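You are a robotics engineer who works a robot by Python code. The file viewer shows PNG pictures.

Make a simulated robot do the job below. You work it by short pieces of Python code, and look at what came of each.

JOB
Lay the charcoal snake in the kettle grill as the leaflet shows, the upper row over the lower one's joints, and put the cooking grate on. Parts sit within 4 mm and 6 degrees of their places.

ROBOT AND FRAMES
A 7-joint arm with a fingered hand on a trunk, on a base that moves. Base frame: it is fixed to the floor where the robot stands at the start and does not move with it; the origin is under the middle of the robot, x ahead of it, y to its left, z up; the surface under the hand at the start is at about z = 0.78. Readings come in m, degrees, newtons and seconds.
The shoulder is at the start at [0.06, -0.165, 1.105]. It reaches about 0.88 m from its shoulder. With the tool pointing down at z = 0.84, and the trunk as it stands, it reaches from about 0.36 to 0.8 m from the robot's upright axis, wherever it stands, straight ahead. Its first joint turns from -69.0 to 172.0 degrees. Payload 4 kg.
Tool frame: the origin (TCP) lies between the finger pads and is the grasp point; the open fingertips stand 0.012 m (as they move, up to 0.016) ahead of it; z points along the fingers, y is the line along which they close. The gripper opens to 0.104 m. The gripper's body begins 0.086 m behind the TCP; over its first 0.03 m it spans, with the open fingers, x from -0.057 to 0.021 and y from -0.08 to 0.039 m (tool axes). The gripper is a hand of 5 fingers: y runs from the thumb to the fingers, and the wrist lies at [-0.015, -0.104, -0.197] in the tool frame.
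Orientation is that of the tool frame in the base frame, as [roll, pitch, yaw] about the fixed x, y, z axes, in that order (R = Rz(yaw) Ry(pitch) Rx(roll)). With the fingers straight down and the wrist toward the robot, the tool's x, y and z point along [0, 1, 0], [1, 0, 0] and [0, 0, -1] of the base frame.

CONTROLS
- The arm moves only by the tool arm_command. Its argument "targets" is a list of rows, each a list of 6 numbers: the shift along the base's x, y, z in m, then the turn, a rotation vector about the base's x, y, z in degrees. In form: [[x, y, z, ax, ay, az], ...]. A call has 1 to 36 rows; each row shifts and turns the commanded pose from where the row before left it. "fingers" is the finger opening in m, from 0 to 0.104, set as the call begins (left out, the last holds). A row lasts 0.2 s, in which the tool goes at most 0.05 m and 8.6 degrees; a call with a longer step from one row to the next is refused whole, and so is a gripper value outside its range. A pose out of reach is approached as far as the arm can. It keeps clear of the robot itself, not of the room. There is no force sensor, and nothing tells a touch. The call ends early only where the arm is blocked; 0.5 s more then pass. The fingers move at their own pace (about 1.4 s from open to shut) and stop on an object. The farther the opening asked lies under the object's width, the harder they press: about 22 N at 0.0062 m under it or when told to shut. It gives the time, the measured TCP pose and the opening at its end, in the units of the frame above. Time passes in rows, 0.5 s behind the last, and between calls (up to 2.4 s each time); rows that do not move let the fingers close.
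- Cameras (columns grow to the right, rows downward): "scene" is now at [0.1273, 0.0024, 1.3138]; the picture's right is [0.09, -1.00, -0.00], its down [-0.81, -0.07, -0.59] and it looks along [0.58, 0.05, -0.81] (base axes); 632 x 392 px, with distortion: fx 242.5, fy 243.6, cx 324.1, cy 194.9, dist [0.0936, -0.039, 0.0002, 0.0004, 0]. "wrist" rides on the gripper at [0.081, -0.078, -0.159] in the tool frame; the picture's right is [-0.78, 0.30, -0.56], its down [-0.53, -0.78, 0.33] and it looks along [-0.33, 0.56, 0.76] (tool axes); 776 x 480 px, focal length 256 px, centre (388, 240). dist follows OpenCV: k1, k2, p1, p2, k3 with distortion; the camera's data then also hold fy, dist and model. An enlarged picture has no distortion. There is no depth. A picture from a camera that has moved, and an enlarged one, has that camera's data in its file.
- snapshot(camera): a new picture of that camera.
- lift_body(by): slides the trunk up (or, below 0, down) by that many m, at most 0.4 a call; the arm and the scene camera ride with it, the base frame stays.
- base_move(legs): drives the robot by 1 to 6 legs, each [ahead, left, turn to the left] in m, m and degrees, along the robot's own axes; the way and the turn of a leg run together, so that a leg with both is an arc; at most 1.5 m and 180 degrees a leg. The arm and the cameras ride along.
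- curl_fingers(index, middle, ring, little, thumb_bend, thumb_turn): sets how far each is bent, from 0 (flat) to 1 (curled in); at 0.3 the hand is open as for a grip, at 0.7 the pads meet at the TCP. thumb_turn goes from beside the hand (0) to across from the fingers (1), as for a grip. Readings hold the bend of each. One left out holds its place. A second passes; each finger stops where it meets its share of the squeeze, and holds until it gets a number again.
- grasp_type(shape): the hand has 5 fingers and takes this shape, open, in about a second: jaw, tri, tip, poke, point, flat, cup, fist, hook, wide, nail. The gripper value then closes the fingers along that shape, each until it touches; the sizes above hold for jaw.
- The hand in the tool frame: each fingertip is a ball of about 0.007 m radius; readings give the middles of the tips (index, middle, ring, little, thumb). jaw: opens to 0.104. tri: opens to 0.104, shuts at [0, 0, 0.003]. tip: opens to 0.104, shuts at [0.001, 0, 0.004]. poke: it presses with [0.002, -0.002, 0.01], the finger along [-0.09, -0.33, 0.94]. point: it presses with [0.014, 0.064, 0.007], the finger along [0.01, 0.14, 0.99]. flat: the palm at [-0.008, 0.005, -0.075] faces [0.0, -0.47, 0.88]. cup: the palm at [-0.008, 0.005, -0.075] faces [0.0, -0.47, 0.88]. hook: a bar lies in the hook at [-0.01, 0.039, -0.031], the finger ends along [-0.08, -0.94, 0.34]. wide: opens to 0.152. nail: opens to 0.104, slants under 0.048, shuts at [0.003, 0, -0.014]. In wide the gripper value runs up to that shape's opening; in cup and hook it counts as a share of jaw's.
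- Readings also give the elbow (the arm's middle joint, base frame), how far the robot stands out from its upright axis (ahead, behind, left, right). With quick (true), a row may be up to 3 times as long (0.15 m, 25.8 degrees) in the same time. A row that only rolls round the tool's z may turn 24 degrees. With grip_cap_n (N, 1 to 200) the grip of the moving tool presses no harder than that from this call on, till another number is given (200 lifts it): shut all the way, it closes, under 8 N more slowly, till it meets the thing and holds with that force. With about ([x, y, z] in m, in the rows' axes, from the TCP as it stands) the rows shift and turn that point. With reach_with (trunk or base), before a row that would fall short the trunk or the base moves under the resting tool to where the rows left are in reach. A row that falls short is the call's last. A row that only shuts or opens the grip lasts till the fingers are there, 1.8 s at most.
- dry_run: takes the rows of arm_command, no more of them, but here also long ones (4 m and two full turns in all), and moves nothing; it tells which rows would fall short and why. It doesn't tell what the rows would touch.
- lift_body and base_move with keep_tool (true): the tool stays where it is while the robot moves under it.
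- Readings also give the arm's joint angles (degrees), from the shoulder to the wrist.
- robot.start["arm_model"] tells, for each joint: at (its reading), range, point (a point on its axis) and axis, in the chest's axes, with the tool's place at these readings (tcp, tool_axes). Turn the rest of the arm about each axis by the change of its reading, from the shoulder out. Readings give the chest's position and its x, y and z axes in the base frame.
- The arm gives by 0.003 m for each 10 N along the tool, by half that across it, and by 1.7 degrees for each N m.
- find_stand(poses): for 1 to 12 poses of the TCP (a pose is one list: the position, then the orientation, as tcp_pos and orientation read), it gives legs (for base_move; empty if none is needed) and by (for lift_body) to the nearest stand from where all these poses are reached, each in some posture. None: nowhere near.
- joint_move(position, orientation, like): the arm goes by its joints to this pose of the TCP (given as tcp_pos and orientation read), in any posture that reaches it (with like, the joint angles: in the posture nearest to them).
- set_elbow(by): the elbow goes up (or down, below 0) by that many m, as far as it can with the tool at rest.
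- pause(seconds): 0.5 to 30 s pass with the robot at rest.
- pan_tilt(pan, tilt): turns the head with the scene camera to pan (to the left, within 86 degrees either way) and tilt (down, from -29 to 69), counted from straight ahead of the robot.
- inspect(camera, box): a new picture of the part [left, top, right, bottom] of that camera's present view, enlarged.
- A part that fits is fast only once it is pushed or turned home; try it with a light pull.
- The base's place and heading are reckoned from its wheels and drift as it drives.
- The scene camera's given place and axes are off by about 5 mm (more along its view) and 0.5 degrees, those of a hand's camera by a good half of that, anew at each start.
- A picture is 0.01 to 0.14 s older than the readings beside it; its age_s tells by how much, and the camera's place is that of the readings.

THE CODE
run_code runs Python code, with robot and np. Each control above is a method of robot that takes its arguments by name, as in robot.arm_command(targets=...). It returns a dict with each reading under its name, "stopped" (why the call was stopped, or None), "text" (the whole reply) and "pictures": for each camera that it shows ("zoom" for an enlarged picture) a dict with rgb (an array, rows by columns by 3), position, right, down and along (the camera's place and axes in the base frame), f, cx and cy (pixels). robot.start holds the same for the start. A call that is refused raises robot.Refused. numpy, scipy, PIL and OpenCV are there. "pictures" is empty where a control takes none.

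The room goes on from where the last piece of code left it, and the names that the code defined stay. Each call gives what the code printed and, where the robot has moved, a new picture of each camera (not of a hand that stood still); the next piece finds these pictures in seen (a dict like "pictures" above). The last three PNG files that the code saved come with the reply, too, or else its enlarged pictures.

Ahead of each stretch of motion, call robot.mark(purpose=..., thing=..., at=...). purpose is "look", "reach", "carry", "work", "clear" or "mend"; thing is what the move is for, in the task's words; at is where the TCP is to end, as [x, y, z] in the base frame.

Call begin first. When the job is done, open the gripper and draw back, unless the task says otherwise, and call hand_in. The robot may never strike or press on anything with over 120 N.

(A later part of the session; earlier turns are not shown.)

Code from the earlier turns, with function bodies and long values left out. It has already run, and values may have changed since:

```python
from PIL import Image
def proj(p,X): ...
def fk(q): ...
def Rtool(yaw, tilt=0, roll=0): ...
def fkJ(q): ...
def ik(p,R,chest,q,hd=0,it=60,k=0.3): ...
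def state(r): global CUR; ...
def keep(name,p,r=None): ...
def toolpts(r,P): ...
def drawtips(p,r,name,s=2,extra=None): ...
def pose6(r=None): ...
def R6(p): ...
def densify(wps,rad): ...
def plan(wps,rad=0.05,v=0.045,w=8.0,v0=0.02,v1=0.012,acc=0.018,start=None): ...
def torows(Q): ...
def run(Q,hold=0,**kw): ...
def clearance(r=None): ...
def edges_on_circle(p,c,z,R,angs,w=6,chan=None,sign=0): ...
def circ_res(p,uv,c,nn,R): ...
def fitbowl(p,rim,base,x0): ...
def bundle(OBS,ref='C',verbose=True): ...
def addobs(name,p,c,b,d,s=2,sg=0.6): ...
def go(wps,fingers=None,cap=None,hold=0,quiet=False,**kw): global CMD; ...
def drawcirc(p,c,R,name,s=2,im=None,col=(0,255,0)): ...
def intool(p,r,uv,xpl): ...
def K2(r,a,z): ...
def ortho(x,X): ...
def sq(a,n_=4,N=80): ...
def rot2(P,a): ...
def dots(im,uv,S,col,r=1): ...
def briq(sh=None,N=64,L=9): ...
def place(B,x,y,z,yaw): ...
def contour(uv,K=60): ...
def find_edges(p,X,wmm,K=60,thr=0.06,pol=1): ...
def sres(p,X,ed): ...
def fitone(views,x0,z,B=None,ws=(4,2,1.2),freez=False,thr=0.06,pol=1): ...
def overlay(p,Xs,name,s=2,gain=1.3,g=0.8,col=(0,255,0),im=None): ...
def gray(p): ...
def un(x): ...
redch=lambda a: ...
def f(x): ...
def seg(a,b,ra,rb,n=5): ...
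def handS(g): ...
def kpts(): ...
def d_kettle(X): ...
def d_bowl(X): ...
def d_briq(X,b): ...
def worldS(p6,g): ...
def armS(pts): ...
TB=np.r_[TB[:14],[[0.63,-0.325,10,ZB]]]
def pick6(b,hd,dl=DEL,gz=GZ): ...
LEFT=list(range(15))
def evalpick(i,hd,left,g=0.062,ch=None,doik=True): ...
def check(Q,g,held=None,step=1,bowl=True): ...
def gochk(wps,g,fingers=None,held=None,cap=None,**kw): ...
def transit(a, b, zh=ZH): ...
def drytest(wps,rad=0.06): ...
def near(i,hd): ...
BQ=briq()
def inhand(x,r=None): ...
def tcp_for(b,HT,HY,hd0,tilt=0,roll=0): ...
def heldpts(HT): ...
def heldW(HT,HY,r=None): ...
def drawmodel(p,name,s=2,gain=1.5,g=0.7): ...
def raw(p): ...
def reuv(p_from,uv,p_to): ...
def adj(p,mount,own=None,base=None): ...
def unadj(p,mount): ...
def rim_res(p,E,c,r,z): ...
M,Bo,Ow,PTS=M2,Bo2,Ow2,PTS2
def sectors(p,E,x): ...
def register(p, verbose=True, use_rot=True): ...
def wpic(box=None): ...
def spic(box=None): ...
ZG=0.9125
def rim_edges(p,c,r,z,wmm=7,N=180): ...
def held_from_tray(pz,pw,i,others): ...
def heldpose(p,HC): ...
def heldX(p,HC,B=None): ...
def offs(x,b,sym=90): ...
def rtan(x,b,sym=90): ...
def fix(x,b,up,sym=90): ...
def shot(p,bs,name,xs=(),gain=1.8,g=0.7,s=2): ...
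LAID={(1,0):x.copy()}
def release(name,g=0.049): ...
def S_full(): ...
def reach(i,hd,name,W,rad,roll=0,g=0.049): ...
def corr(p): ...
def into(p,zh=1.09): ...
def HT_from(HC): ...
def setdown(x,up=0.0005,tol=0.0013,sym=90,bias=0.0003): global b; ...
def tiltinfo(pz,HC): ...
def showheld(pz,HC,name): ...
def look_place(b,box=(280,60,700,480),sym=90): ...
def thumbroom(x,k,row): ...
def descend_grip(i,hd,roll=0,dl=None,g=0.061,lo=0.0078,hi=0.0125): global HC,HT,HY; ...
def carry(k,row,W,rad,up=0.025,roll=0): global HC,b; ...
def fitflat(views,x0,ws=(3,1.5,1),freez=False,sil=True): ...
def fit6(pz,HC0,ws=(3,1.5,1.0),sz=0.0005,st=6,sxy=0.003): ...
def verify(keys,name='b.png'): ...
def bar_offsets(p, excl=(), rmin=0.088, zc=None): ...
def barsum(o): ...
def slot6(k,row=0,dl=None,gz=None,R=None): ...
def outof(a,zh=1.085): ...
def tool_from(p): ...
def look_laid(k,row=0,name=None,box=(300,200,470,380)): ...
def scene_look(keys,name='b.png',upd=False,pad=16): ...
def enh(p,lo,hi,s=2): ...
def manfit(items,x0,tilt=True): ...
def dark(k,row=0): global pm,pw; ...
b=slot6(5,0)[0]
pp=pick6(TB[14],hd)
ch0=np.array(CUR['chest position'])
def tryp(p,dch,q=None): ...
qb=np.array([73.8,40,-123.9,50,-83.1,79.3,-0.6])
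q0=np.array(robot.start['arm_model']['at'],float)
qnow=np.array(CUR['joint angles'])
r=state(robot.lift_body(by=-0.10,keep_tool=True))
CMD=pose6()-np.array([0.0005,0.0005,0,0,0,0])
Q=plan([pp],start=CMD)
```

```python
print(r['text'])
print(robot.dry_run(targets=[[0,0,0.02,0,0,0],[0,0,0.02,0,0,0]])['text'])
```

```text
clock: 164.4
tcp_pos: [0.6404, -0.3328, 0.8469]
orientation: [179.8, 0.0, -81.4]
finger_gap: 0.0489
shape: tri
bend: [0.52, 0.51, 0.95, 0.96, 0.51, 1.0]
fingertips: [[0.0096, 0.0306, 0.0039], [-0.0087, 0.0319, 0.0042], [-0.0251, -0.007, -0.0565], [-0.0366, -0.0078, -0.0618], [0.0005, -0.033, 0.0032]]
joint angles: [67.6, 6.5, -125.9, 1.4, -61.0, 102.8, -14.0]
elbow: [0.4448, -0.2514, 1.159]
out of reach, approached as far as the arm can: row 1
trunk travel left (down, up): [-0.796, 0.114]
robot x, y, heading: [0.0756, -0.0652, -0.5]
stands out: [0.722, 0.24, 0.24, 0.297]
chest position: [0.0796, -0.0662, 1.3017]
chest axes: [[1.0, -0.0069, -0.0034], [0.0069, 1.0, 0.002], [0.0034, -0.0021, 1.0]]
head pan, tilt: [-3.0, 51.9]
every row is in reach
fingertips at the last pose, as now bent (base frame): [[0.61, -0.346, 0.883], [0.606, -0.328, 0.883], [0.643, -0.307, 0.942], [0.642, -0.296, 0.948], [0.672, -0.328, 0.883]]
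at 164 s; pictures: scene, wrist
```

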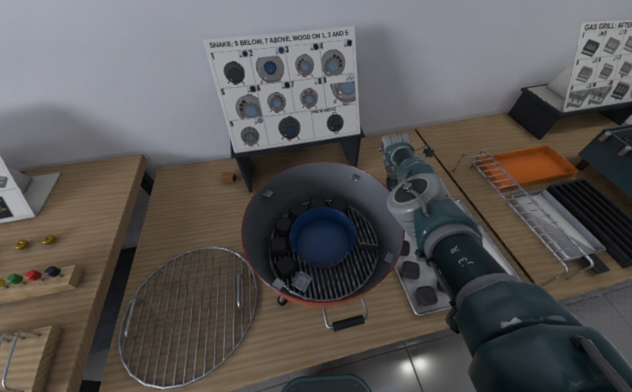

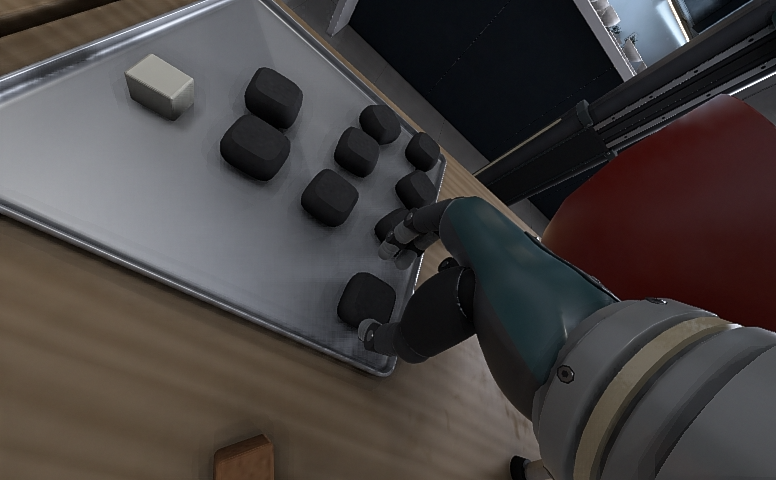

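```python
hd=reach(3,-173,'briquette 7 of the lower row',lambda a,p:[np.r_[0.65*a[:2]+0.35*p[:2],0.875,p[3],0,0]],[0.04],g=0.055)
print(CUR['chest position'])
```

```text
rows 6 ik 1 hand 53 arm 23 held 1000 bowl 138 | every row is in reach | q [  74.   35. -116.   46.  -72.   93.    1.]
at [   0.5746   -0.4212    0.8481 -173.2005    0.3       0.1   ] err mm [-1.5 -0.4  2.6] [0.1 0.3 0.1] gap 0.0489 q [77.9, 34.5, -124.5, 47.5, -66.6, 90.4, 1.2] elb [0.4139, -0.4093, 1.2326] t 166.6
[0.0794, -0.0666, 1.3034]
at 167 s; pictures: scene, wrist
```

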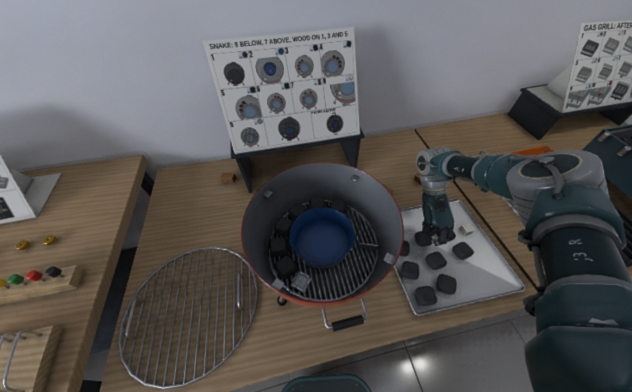

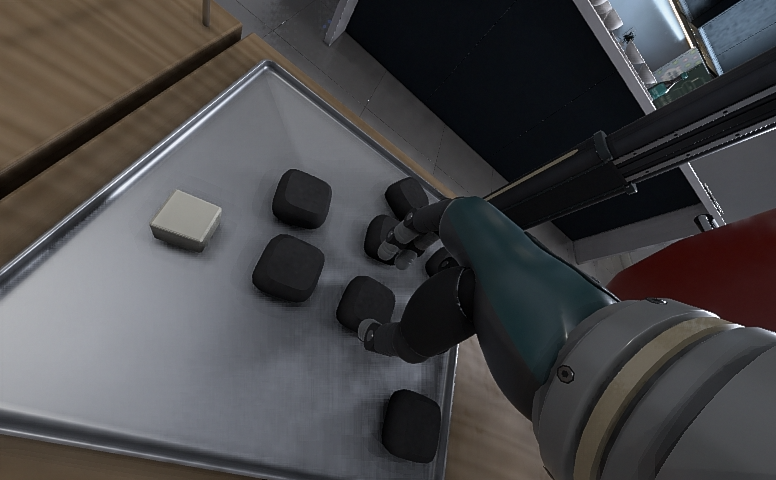

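```python
Wa_cube=wpic((130,170,250,270)); Wa_all=wpic((60,120,480,480))
descend_grip(3,hd,g=0.060)
x=carry(7,0,lambda a,p:[np.r_[a[:2],1.075,a[3],0,0]]+into(p),[0.12,0.05,0.03],up=0.025)
```

```text
dz [1.3 1.4 0.3 0.5] fit 49 51 [-2.2  2.6 -1.   0.9]
at [   0.5755   -0.4164    0.8035 -173.2007    0.4       0.1   ] err mm [ 0.6  1.3 -1.7] [0.1 0.4 0.1] gap 0.0582 q [71.1, 29.4, -123.4, 37.2, -65.9, 88.9, -2.7] elb [0.419, -0.3813, 1.1928] t 167.7
  dz [ 0.7  0.7 -0.   0.2] fit 40 40 [-0.3  1.7 -0.4  0.4]
 before closing: outward 7.6 ahead 0.1 below 7.1
at [   0.5759   -0.4186    0.805  -173.2003    0.2       0.1   ] err mm [ 0.8  1.  -1.1] [0.1 0.2 0.1] gap 0.0582 q [71.2, 29.5, -123.4, 37.0, -66.0, 88.9, -2.9] elb [0.4154, -0.3856, 1.1938] t 168.2
  dz [1.  1.1 0.7] fit 38 39 [-2.1  1.4 -1.   1. ]
gap 0.0441 [[0.0093, 0.0287, 0.003], [-0.0093, 0.0289, 0.0029], [0.0, -0.0291, 0.0038]]
fit6 shift [-1.2  0.7  0. ] turn [-0.2  0.3 -1. ] n 47 75
top leans: ahead -0.3 deg, outward -0.2 deg in hand [-10.6   1.4   7.8]
in hand [-10.6   1.4   7.8] -2.1
rows 16 ik 0 hand 12 arm 79 held 24 bowl 30 | every row is in reach | q [  90.   18. -118.   70.  -72.  100.   12.]
at [   0.5942   -0.1844    0.959  -143.3       0.3       0.    ] err mm [ 1.8  1.1 -1.8] [-0.2  0.3  0. ] gap 0.0429 q [92.9, 16.6, -121.5, 70.5, -68.4, 98.8, 11.3] elb [0.4643, -0.3102, 1.3032] t 173.2
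0.0429 [0.0798, -0.0652, 1.2968]
fit6 shift [-0.4  0.7 -0.1] turn [-1.6 -2.1 -2.3] n 35 72
top leans: ahead 0.5 deg, outward -2.6 deg in hand [-11.4   1.3   7.9]
held - place: radial 2.1, along snake -3.3, yaw -2.6, z 23.1 | reg [ 2.  -0.3 -0.6]
thumb room -0.5 kettle 12.5 bowl 10.8
neighbour by hand camera: radial -1.9, along snake 0.3, yaw 0.8, z 0.0
at 173 s; pictures: scene, wrist, c.png, a.png, b.png
```

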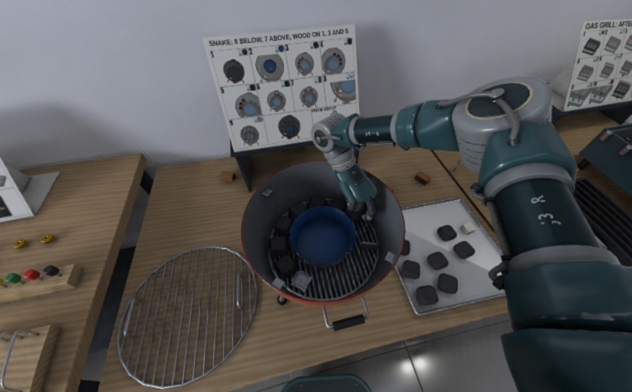

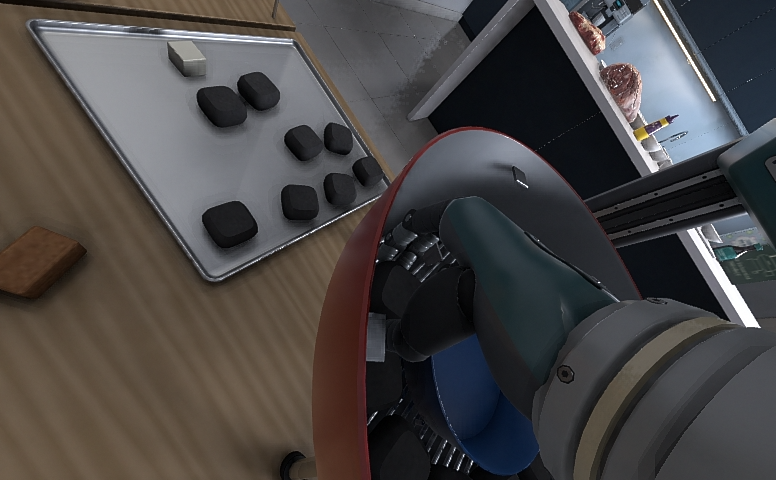

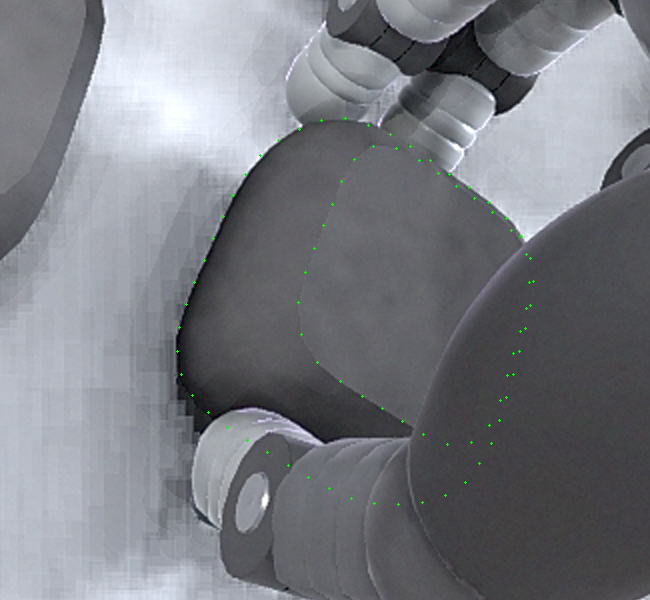

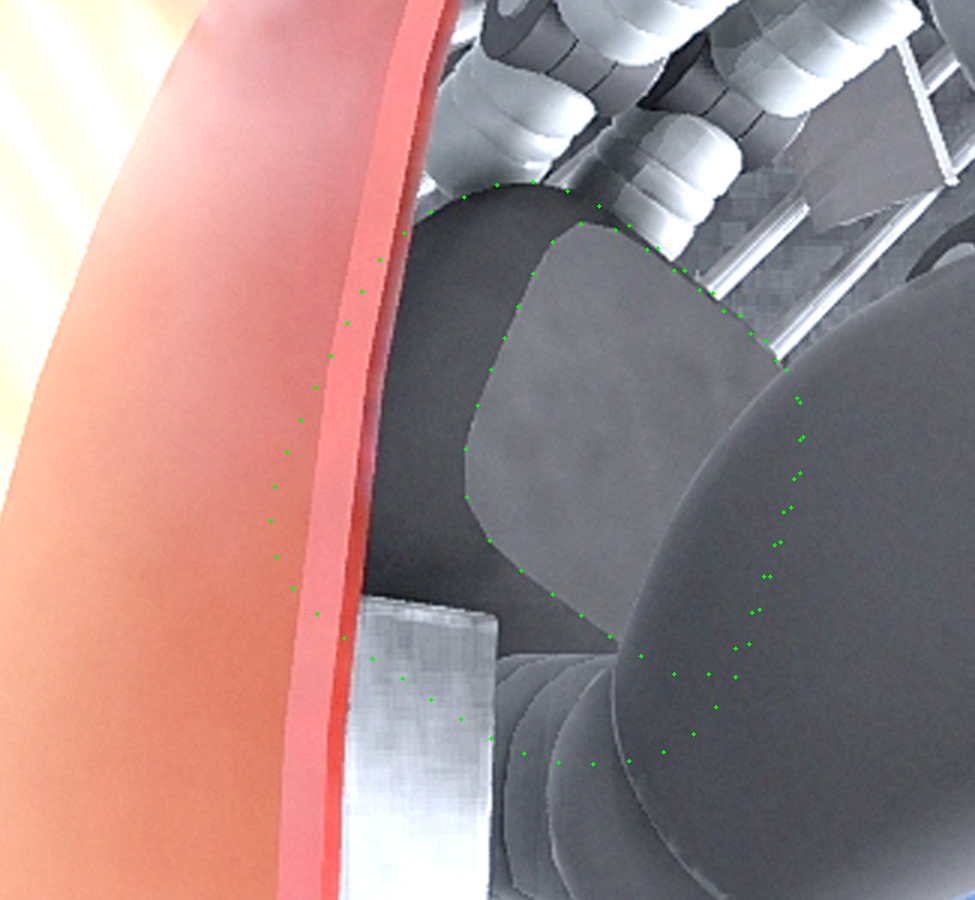

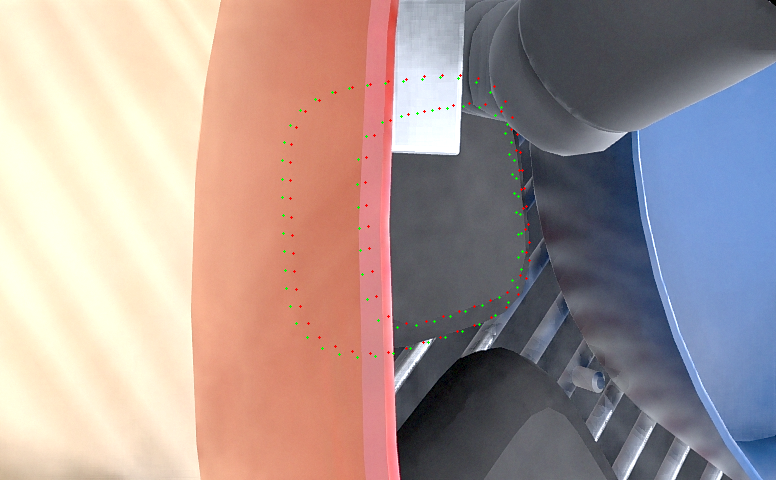

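```python
b0=b.copy(); b[:2]+=0.0006*np.array([np.cos(np.radians(b[2])),np.sin(np.radians(b[2]))])
x=setdown(x,bias=0.0); b=b0
dark(7)
xs=scene_look([(6,0),(7,0)])
```

```text
at [   0.5892   -0.1874    0.9382 -140.799     0.3      -0.2   ] err mm [ 0.3 -1.3  0. ] [-0.2  0.3 -0.2] gap 0.042 q [91.0, 16.4, -122.3, 70.8, -70.6, 96.9, 9.9] elb [0.467, -0.3075, 1.2941] t 174.2
held - place: radial 0.4, along snake 1.8, yaw -0.1, z 1.2 | reg [ 1.  -1.3  0.5]
at [   0.5922   -0.1841    0.9361 -140.7995    0.3      -0.1   ] err mm [ 2.1  0.7 -1.4] [-0.3  0.3 -0.1] gap 0.0427 q [90.8, 15.9, -122.3, 70.2, -70.6, 97.0, 9.7] elb [0.4639, -0.3063, 1.2886] t 174.7
held - place: radial -0.5, along snake -0.8, yaw -0.1, z 0.9 | reg [ 0.9 -0.5 -0.5]
(6, 0) radial -1.6, along snake 1.1, yaw -0.4, z 0.0
(7, 0) radial -0.4, along snake -0.6, yaw 2.3, z -0.0
at 175 s; pictures: scene, wrist, a.png, b.png
```

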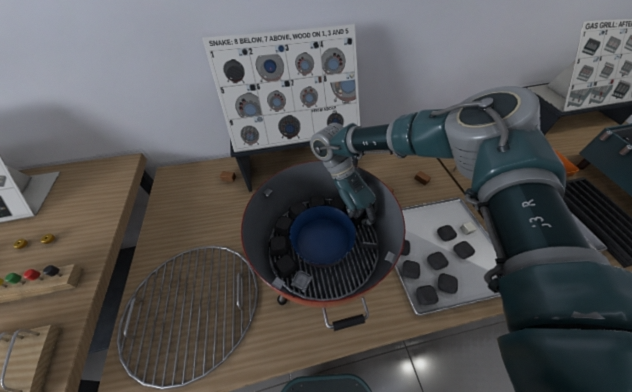

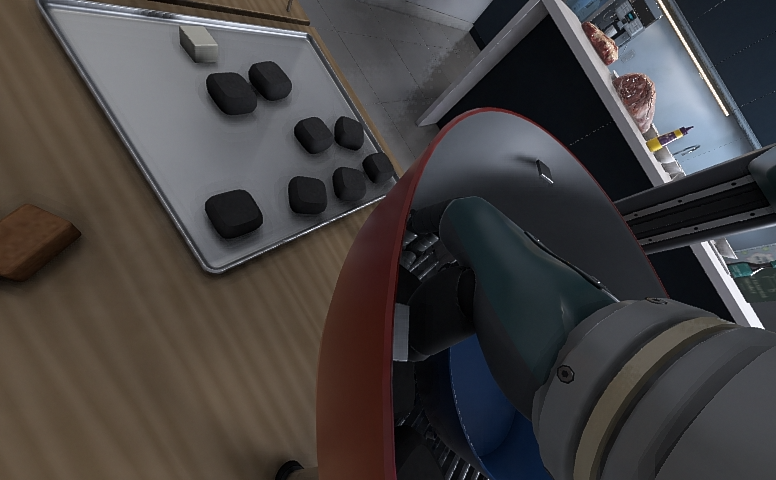

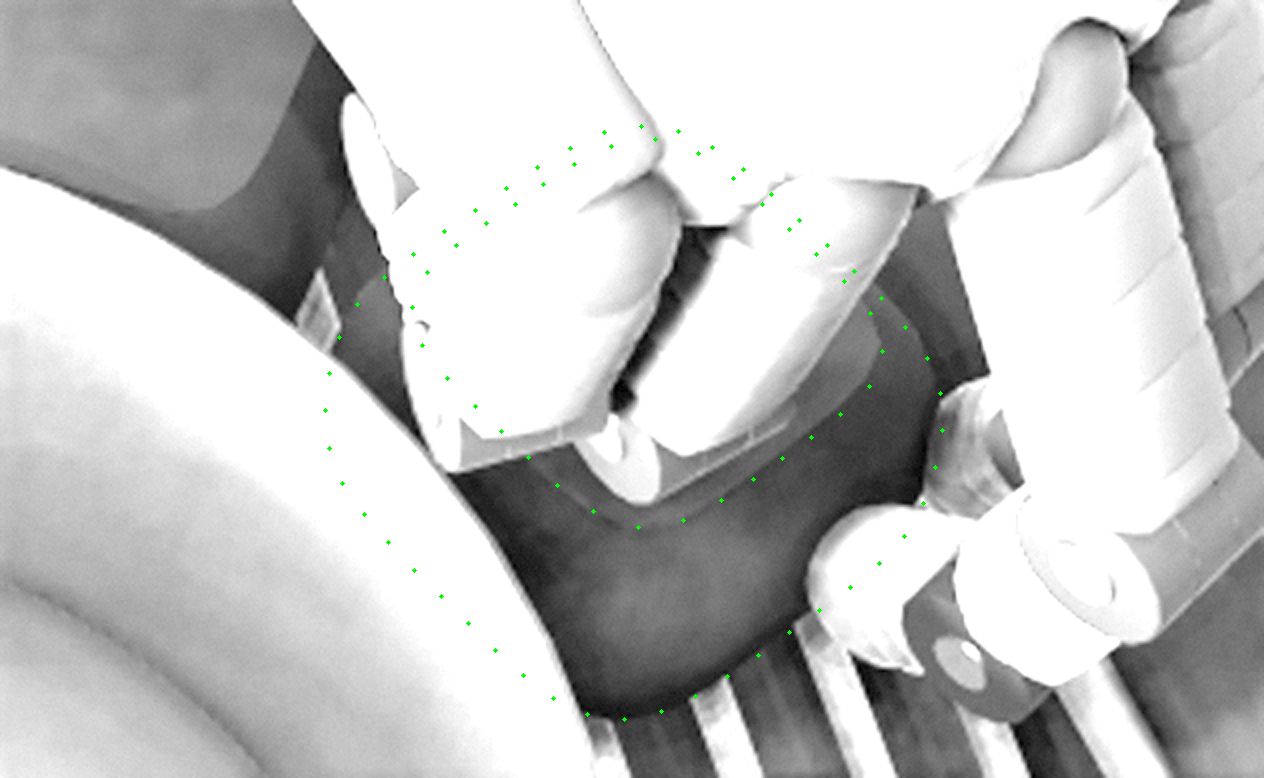

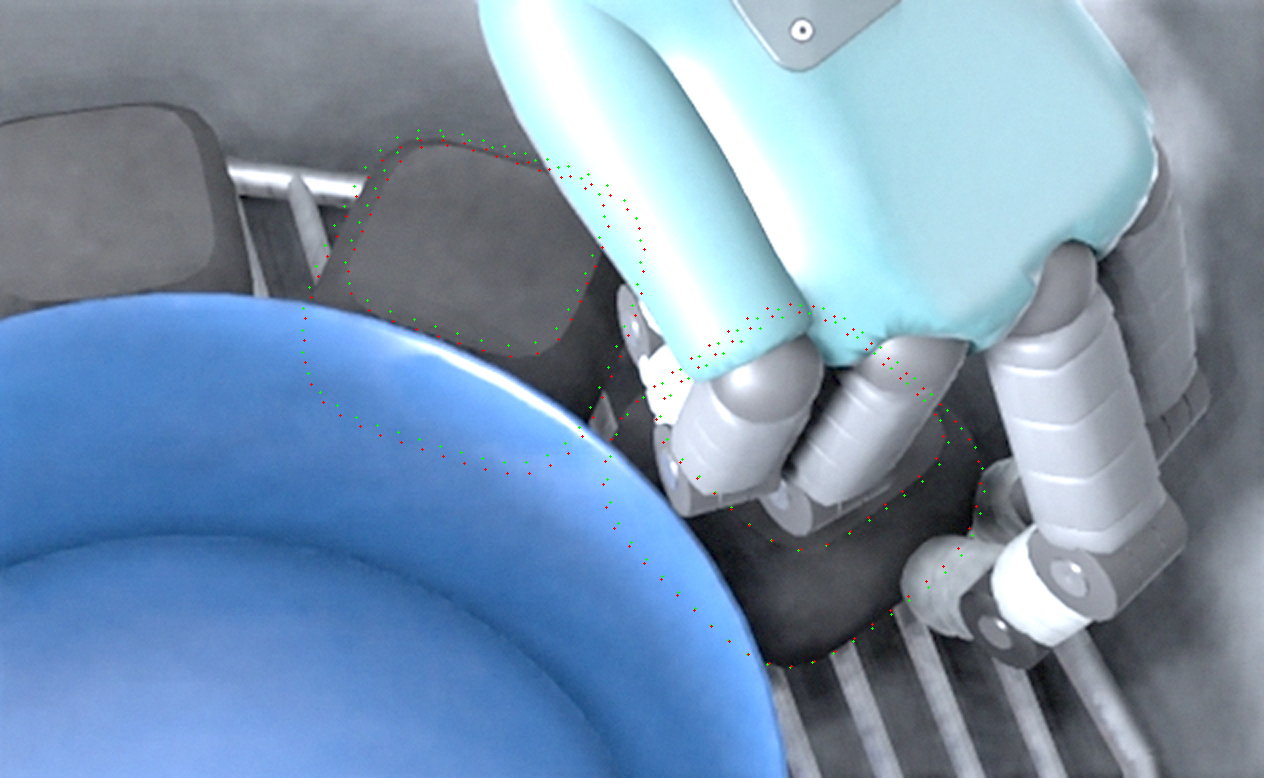

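```python
release('briquette 7 of the lower row',0.0485)
LAID[7,0]=slot6(7,0)[0].copy()
xs=scene_look([(6,0),(7,0)])
STOP=np.array([np.r_[PTS['stopI'][:2]*(1-u)+PTS['stopO'][:2]*u,z] for u in np.linspace(0,1,45) for z in np.linspace(ZG,0.938,27)])
def d_stop(X): return np.linalg.norm(X[:,None]-STOP[None],axis=2).min(1)-0.001
b8=slot6(8,0)[0]; print('gap briq-stop',d_stop(place(BQ,*b8[[0,1,3,2]])).min())
for dl in (0,0.005,0.0095):
  for gz in (0.008,0.010):
    for ti in (0,6,12):
        for h in np.arange(0,0.03,0.001):
            # tilt about the briquette centre
            R=Rtool(b8[2]-90,ti,0); t=b8[[0,1,3]]+[0,0,h]-R@np.array([-dl,0,gz]); X,r_=worldS(np.r_[t,b8[2]-90,ti,0],0.049)
            if (d_stop(X)-r_).min()>0.001: break
        low=(BQ*[1,-1,-1]@R.T)[:,2].min()+0.015+h
        print(dl,gz,ti,'centre up %.0f lowest point %.0f'%(h*1e3,low*1e3),'B7 %.1f kettle %.1f bowl %.1f'%((d_briq(X,LAID[7,0])-r_).min()*1e3,(d_kettle(X)-r_).min()*1e3,(d_bowl(X)-r_).min()*1e3))
```

```text
released 0.0474 [[0.0102, 0.0305, 0.0046], [-0.0087, 0.0306, 0.0041], [-0.0009, -0.032, 0.0028]]
(6, 0) radial -1.6, along snake 0.9, yaw -0.0, z 0.0
(7, 0) radial -1.2, along snake 0.3, yaw 0.3, z -0.0
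gap briq-stop 0.005118251856977906
0 0.008 0 centre up 16 lowest point 16 B7 4.9 kettle 27.9 bowl 16.8
0 0.008 6 centre up 13 lowest point 11 B7 1.2 kettle 28.2 bowl 15.2
0 0.008 12 centre up 10 lowest point 7 B7 -2.7 kettle 17.1 bowl 13.2
0 0.01 0 centre up 14 lowest point 14 B7 4.9 kettle 27.9 bowl 16.8
0 0.01 6 centre up 11 lowest point 9 B7 1.1 kettle 28.2 bowl 15.2
0 0.01 12 centre up 8 lowest point 5 B7 -3.0 kettle 16.9 bowl 13.1
0.005 0.008 0 centre up 16 lowest point 16 B7 7.0 kettle 23.5 bowl 18.5
0.005 0.008 6 centre up 13 lowest point 11 B7 3.3 kettle 23.7 bowl 16.8
0.005 0.008 12 centre up 10 lowest point 7 B7 -0.6 kettle 15.0 bowl 14.8
0.005 0.01 0 centre up 14 lowest point 14 B7 7.0 kettle 23.5 bowl 18.5
0.005 0.01 6 centre up 11 lowest point 9 B7 3.2 kettle 23.8 bowl 16.8
0.005 0.01 12 centre up 8 lowest point 5 B7 -0.9 kettle 14.8 bowl 14.8
0.0095 0.008 0 centre up 16 lowest point 16 B7 8.8 kettle 19.3 bowl 20.5
0.0095 0.008 6 centre up 13 lowest point 11 B7 5.4 kettle 19.6 bowl 18.9
0.0095 0.008 12 centre up 9 lowest point 6 B7 0.9 kettle 12.3 bowl 16.2
0.0095 0.01 0 centre up 14 lowest point 14 B7 8.8 kettle 19.3 bowl 20.5
0.0095 0.01 6 centre up 11 lowest point 9 B7 5.2 kettle 19.6 bowl 18.9
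0.0095 0.01 12 centre up 7 lowest point 4 B7 0.6 kettle 12.1 bowl 16.1
at 176 s; pictures: scene, wrist, b.png
```

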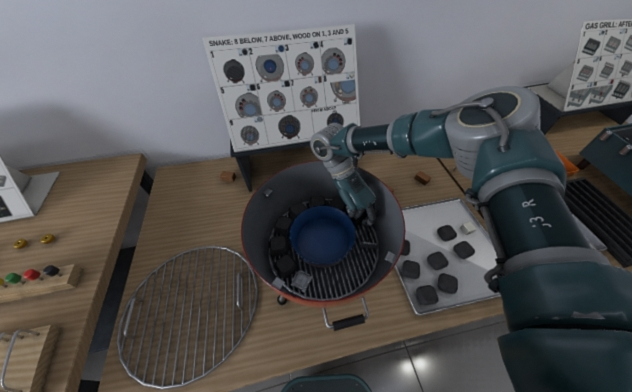

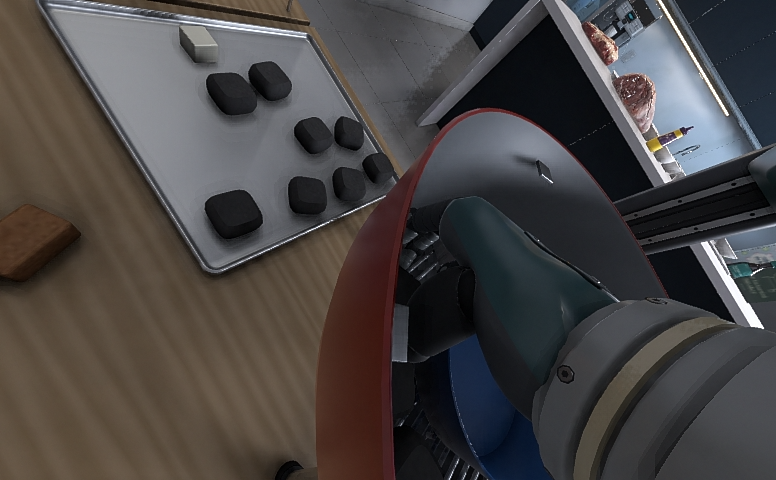

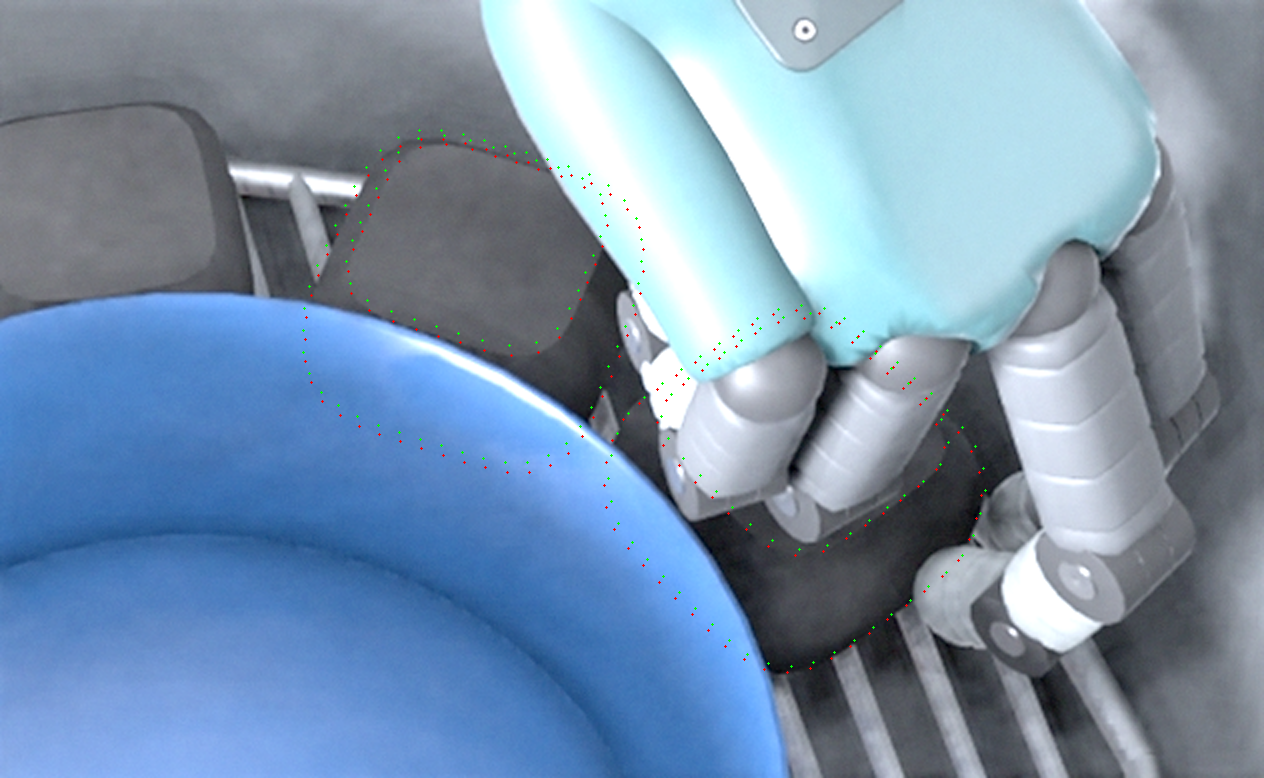

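```python
DEL=0.002; GZ=0.009
hd_=near(12,-204); p_=pick6(TB[12],hd_,DEL,GZ); X,r_=worldS(p_,0.061); print({j:round((d_briq(X,TB[j])-r_).min()*1e3) for j in LEFT if j!=12})
hd=reach(12,-204,'briquette 8 of the lower row',lambda a,p:outof(a)+[[0.52,-0.33,1.085,-180,0,0],np.r_[p[:2],1.0,p[3],0,0]],[0.006,0.03,0.05,0.08,0.08])
verify([(6,0),(7,0)])
Sq,own=register(spic((240,160,405,315)),verbose=False); uv=proj(S_full(),b8[[0,1,3]])[0]
pm=adj(spic([float(v) for v in (uv[0]-22,uv[1]-16,uv[0]+22,uv[1]+22)]),M['s'],own); im=np.dstack([enh(pm,0,140)]*3).copy(); dots(im,proj(pm,STOP.reshape(45,27,3)[::2,-1]),2,(0,255,0),2); Image.fromarray(im).save('a.png')
```

```text
{4: 89, 6: 57, 7: 96, 8: 8, 9: 50, 13: 13, 14: 170}
rows 17 ik 0 hand 13 arm 59 held 1000 bowl 12 | every row is in reach | q [  76.   64. -117.   82.  -66.   80.   33.]
at [   0.4288   -0.4314    0.8459 -204.0021    0.6       0.2   ] err mm [-1.1 -1.7 -0.6] [0.2 0.6 0.2] gap 0.0479 q [81.8, 63.0, -123.9, 83.8, -63.5, 78.3, 33.3] elb [0.297, -0.5233, 1.2549] t 179.7
(6, 0) radial -1.7, along snake 0.8, yaw -0.2, z 0.0
(7, 0) radial -1.1, along snake 0.0, yaw 0.5, z 0.0
at 180 s; pictures: scene, wrist, b.png, a.png
```

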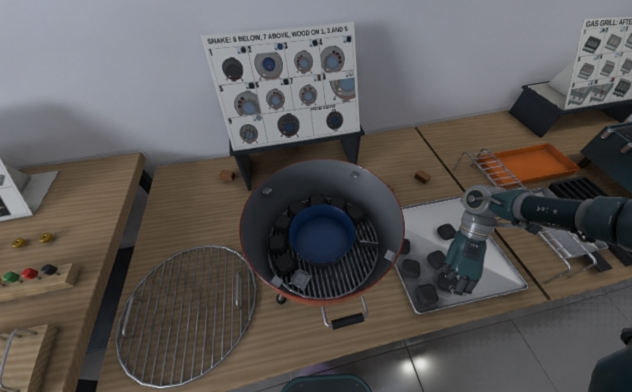

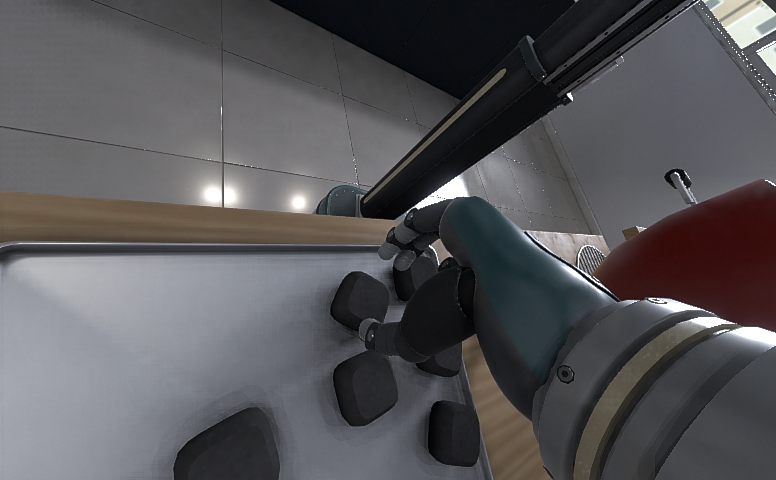

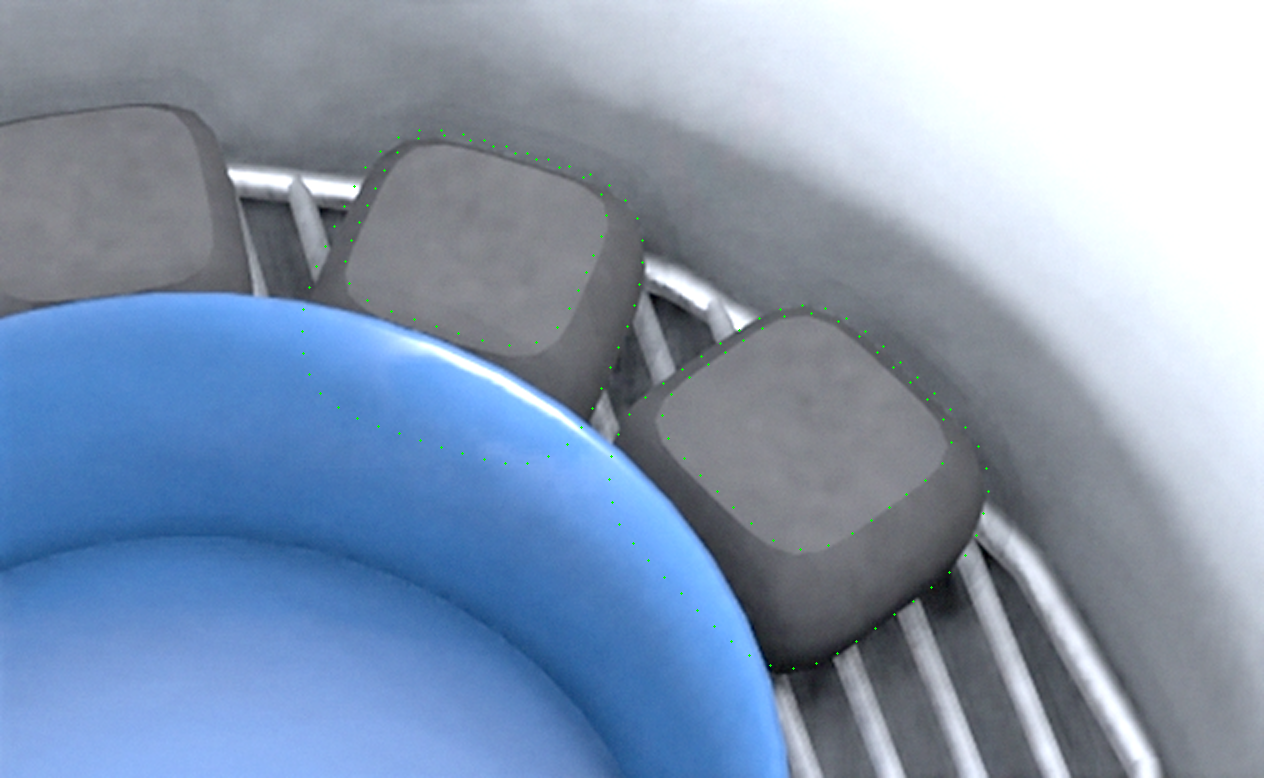

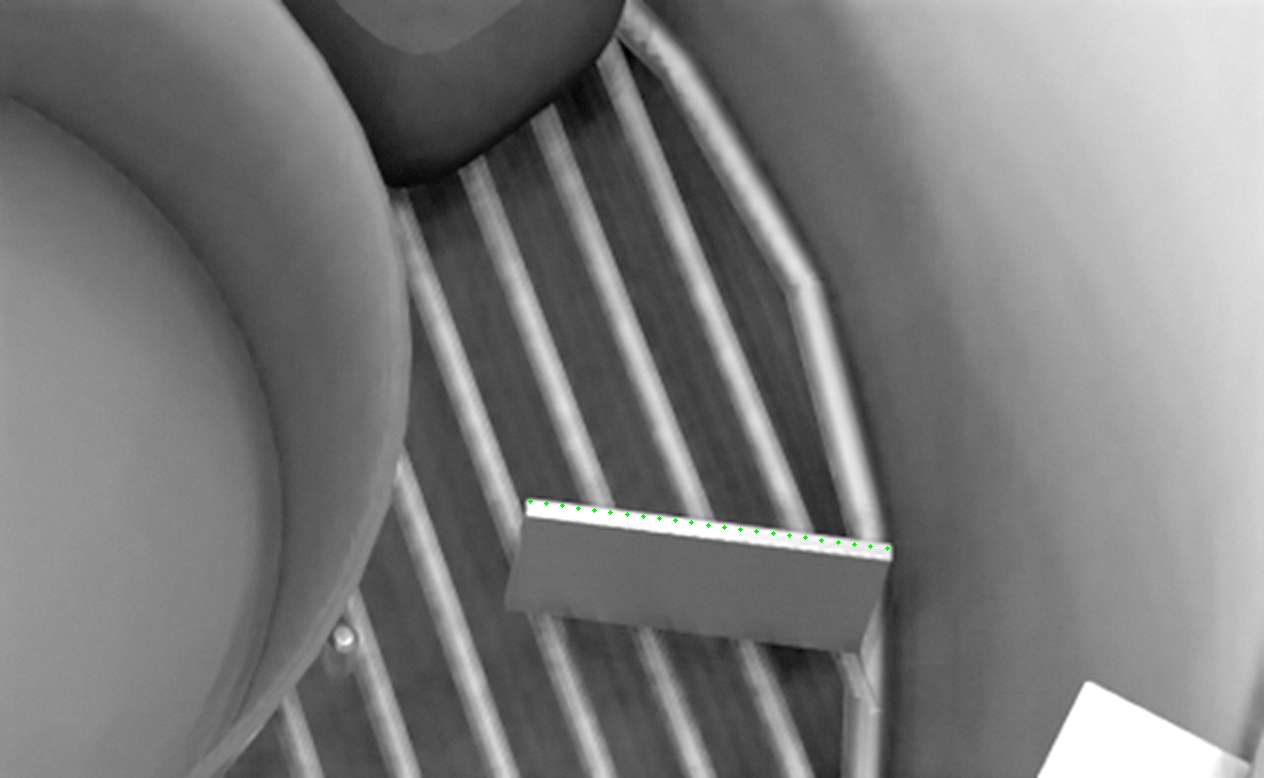

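```python
descend_grip(12,hd,g=0.060,lo=-0.0015,hi=0.005)
x=carry(8,0,lambda a,p:[np.r_[a[:2],1.075,a[3],0,0],[0.49,-0.31,1.09,-185,0,0]]+into(p),[0.12,0.06,0.05,0.02],up=0.034)
```

```text
dz [-0.1  0.5] fit 51 56 [-0.1  1.5  0.1  0.2]
at [   0.4282   -0.4274    0.8054 -204.0021    0.6       0.2   ] err mm [-2.4 -0.2 -1.3] [0.2 0.6 0.2] gap 0.0578 q [75.7, 58.3, -124.2, 77.5, -61.7, 73.6, 30.1] elb [0.3192, -0.5075, 1.2363] t 180.8
  dz [] fit 44 48 [-1.2  1.3  0.1 -0.8]
 before closing: outward 2.9 ahead -0.3 below 10.0
at [   0.4293   -0.426     0.8044 -204.0021    0.6       0.2   ] err mm [-1.8  0.4 -1.4] [0.2 0.6 0.2] gap 0.0578 q [75.5, 58.0, -124.1, 77.3, -61.6, 73.6, 30.1] elb [0.3163, -0.5111, 1.2373] t 181.4
  dz [] fit 44 51 [-0.8  1.9  0.4 -0.8]
gap 0.0422 [[0.0094, 0.0279, 0.0041], [-0.008, 0.0289, 0.0051], [0.0005, -0.0296, 0.0028]]
fit6 shift [-1.1  0.4  0.3] turn [-0.5  0.1  0.5] n 63 80
top leans: ahead 0.1 deg, outward -0.5 deg in hand [-1.1  0.9  8.1]
in hand [-1.1  0.9  8.1] 0.7
rows 16 ik 0 hand 34 arm 89 held 27 bowl 20 | every row is in reach | q [  88.   32. -109.   84.  -63.   96.   44.]
at [   0.5266   -0.1976    0.9674 -175.9983    0.5      -0.2   ] err mm [-2.7  1.7 -2.7] [-0.1  0.5 -0.2] gap 0.0422 q [89.0, 31.6, -113.2, 84.2, -61.5, 93.0, 43.0] elb [0.4309, -0.3941, 1.2944] t 186.4
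0.0422 [0.0793, -0.0655, 1.3057]
fit6 shift [-0.1 -0.1  0.1] turn [ 0.3 -0.2  0.2] n 61 82
top leans: ahead 0.3 deg, outward 0.1 deg in hand [-1.  1.  8.]
held - place: radial 1.1, along snake -0.0, yaw 0.2, z 31.4 | reg [ 1.3 -1.3 -0.4]
thumb room -1.2 kettle 24.1 bowl 2.2
neighbour by hand camera: radial -0.9, along snake -0.6, yaw 0.3, z 0.0
at 186 s; pictures: scene, wrist, c.png, a.png, b.png
```

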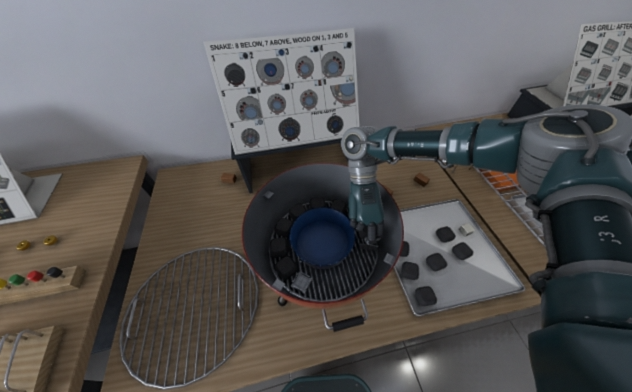

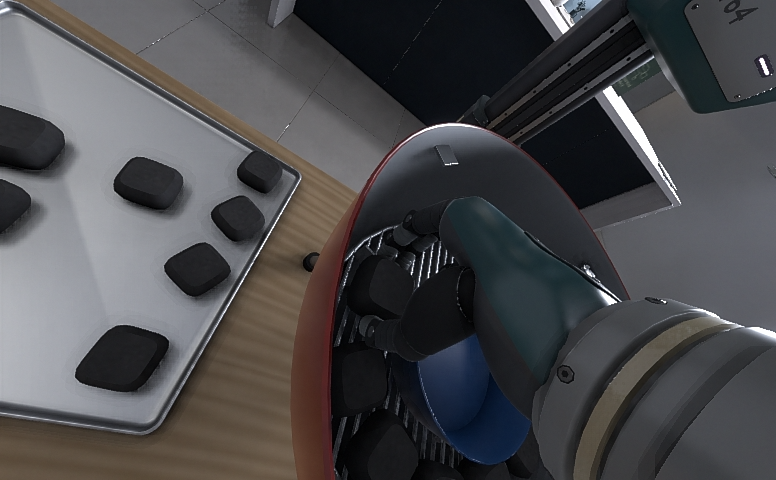

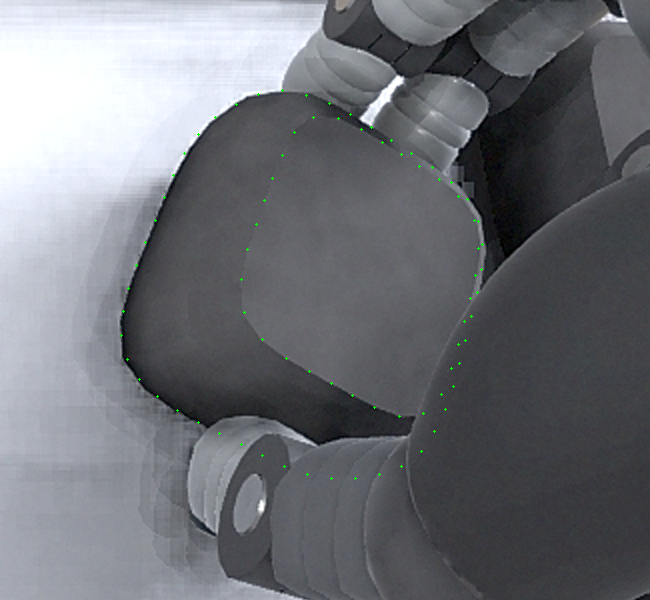

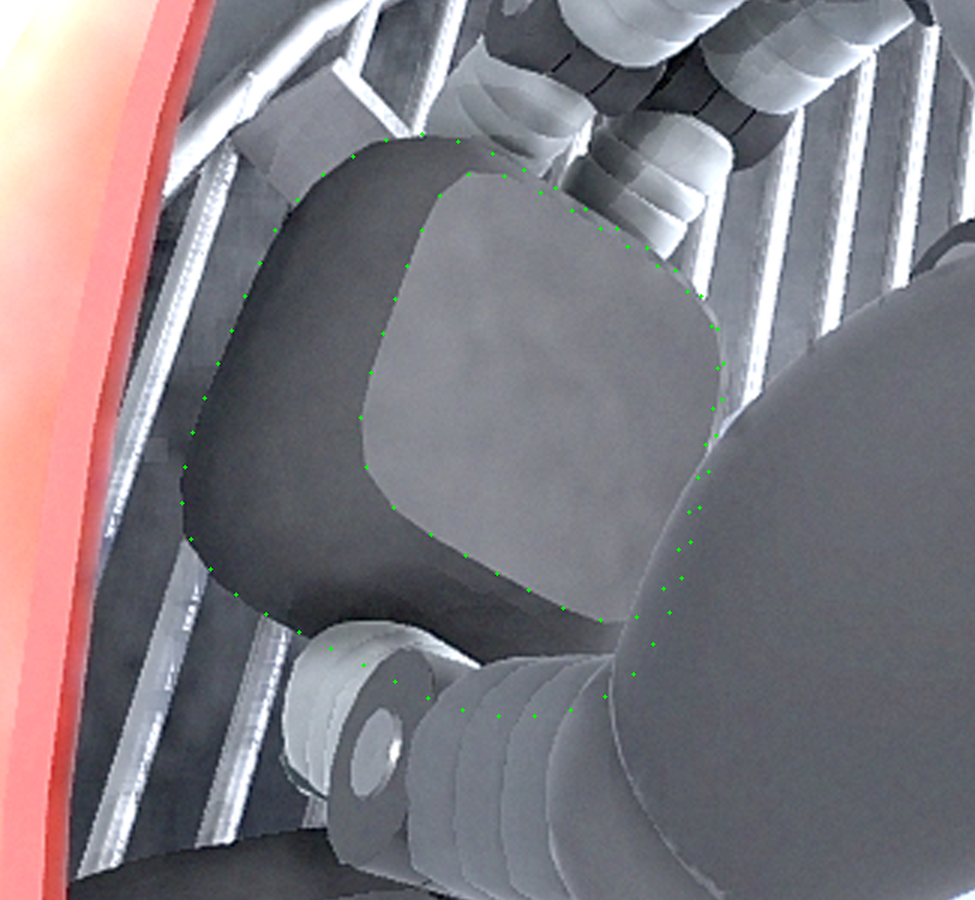

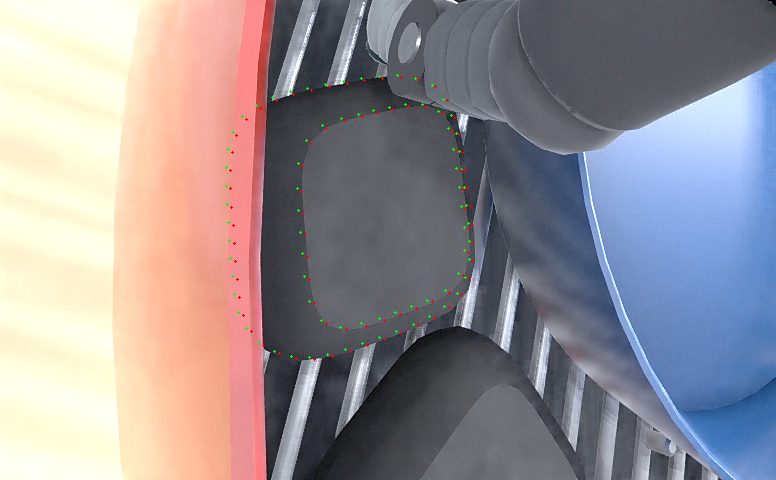

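```python
tdir=np.r_[rot2(np.array([0,-1.]),b[2]),0,0,0,0]
go([fix(x,b,0.0152)-0.0008*tdir],v=0.008,v0=0.006,v1=0.004); q_,own,x=look_place(b)
t=pose6(); t[:3]+=own[:3]; X,r_=worldS(t,0.043); print('stop clearance',(d_stop(X)-r_).min())
Sq,own=register(spic((240,160,405,315)),verbose=False); uv=proj(S_full(),b8[[0,1,3]])[0]
pm=adj(spic([float(v) for v in (uv[0]-18,uv[1]-16,uv[0]+18,uv[1]+18)]),M['s'],own); im=np.dstack([enh(pm,0,100)]*3).copy(); dots(im,proj(pm,STOP.reshape(45,27,3)[::2,-1]),2,(255,0,0),2)
Xb=place(BQ,b[0],b[1],x[3],b[2]); dots(im,contour(proj(pm,Xb),48)[0],2,(0,255,0),2); dots(im,proj(pm,Xb[-64::2]),2,(0,255,0),2); Image.fromarray(im).save('a.png')
```

```text
at [   0.5306   -0.1965    0.9517 -175.9983    0.5      -0.2   ] err mm [ 0.6  1.6 -2.2] [ 0.1  0.5 -0.2] gap 0.0414 q [87.5, 30.7, -113.4, 82.4, -62.3, 92.2, 42.1] elb [0.4332, -0.387, 1.2819] t 187.4
held - place: radial -0.2, along snake -1.8, yaw 0.1, z 17.1 | reg [ 1.1 -1.3  0.6]
stop clearance 0.0033407099051428815
at 187 s; pictures: scene, wrist, a.png
```

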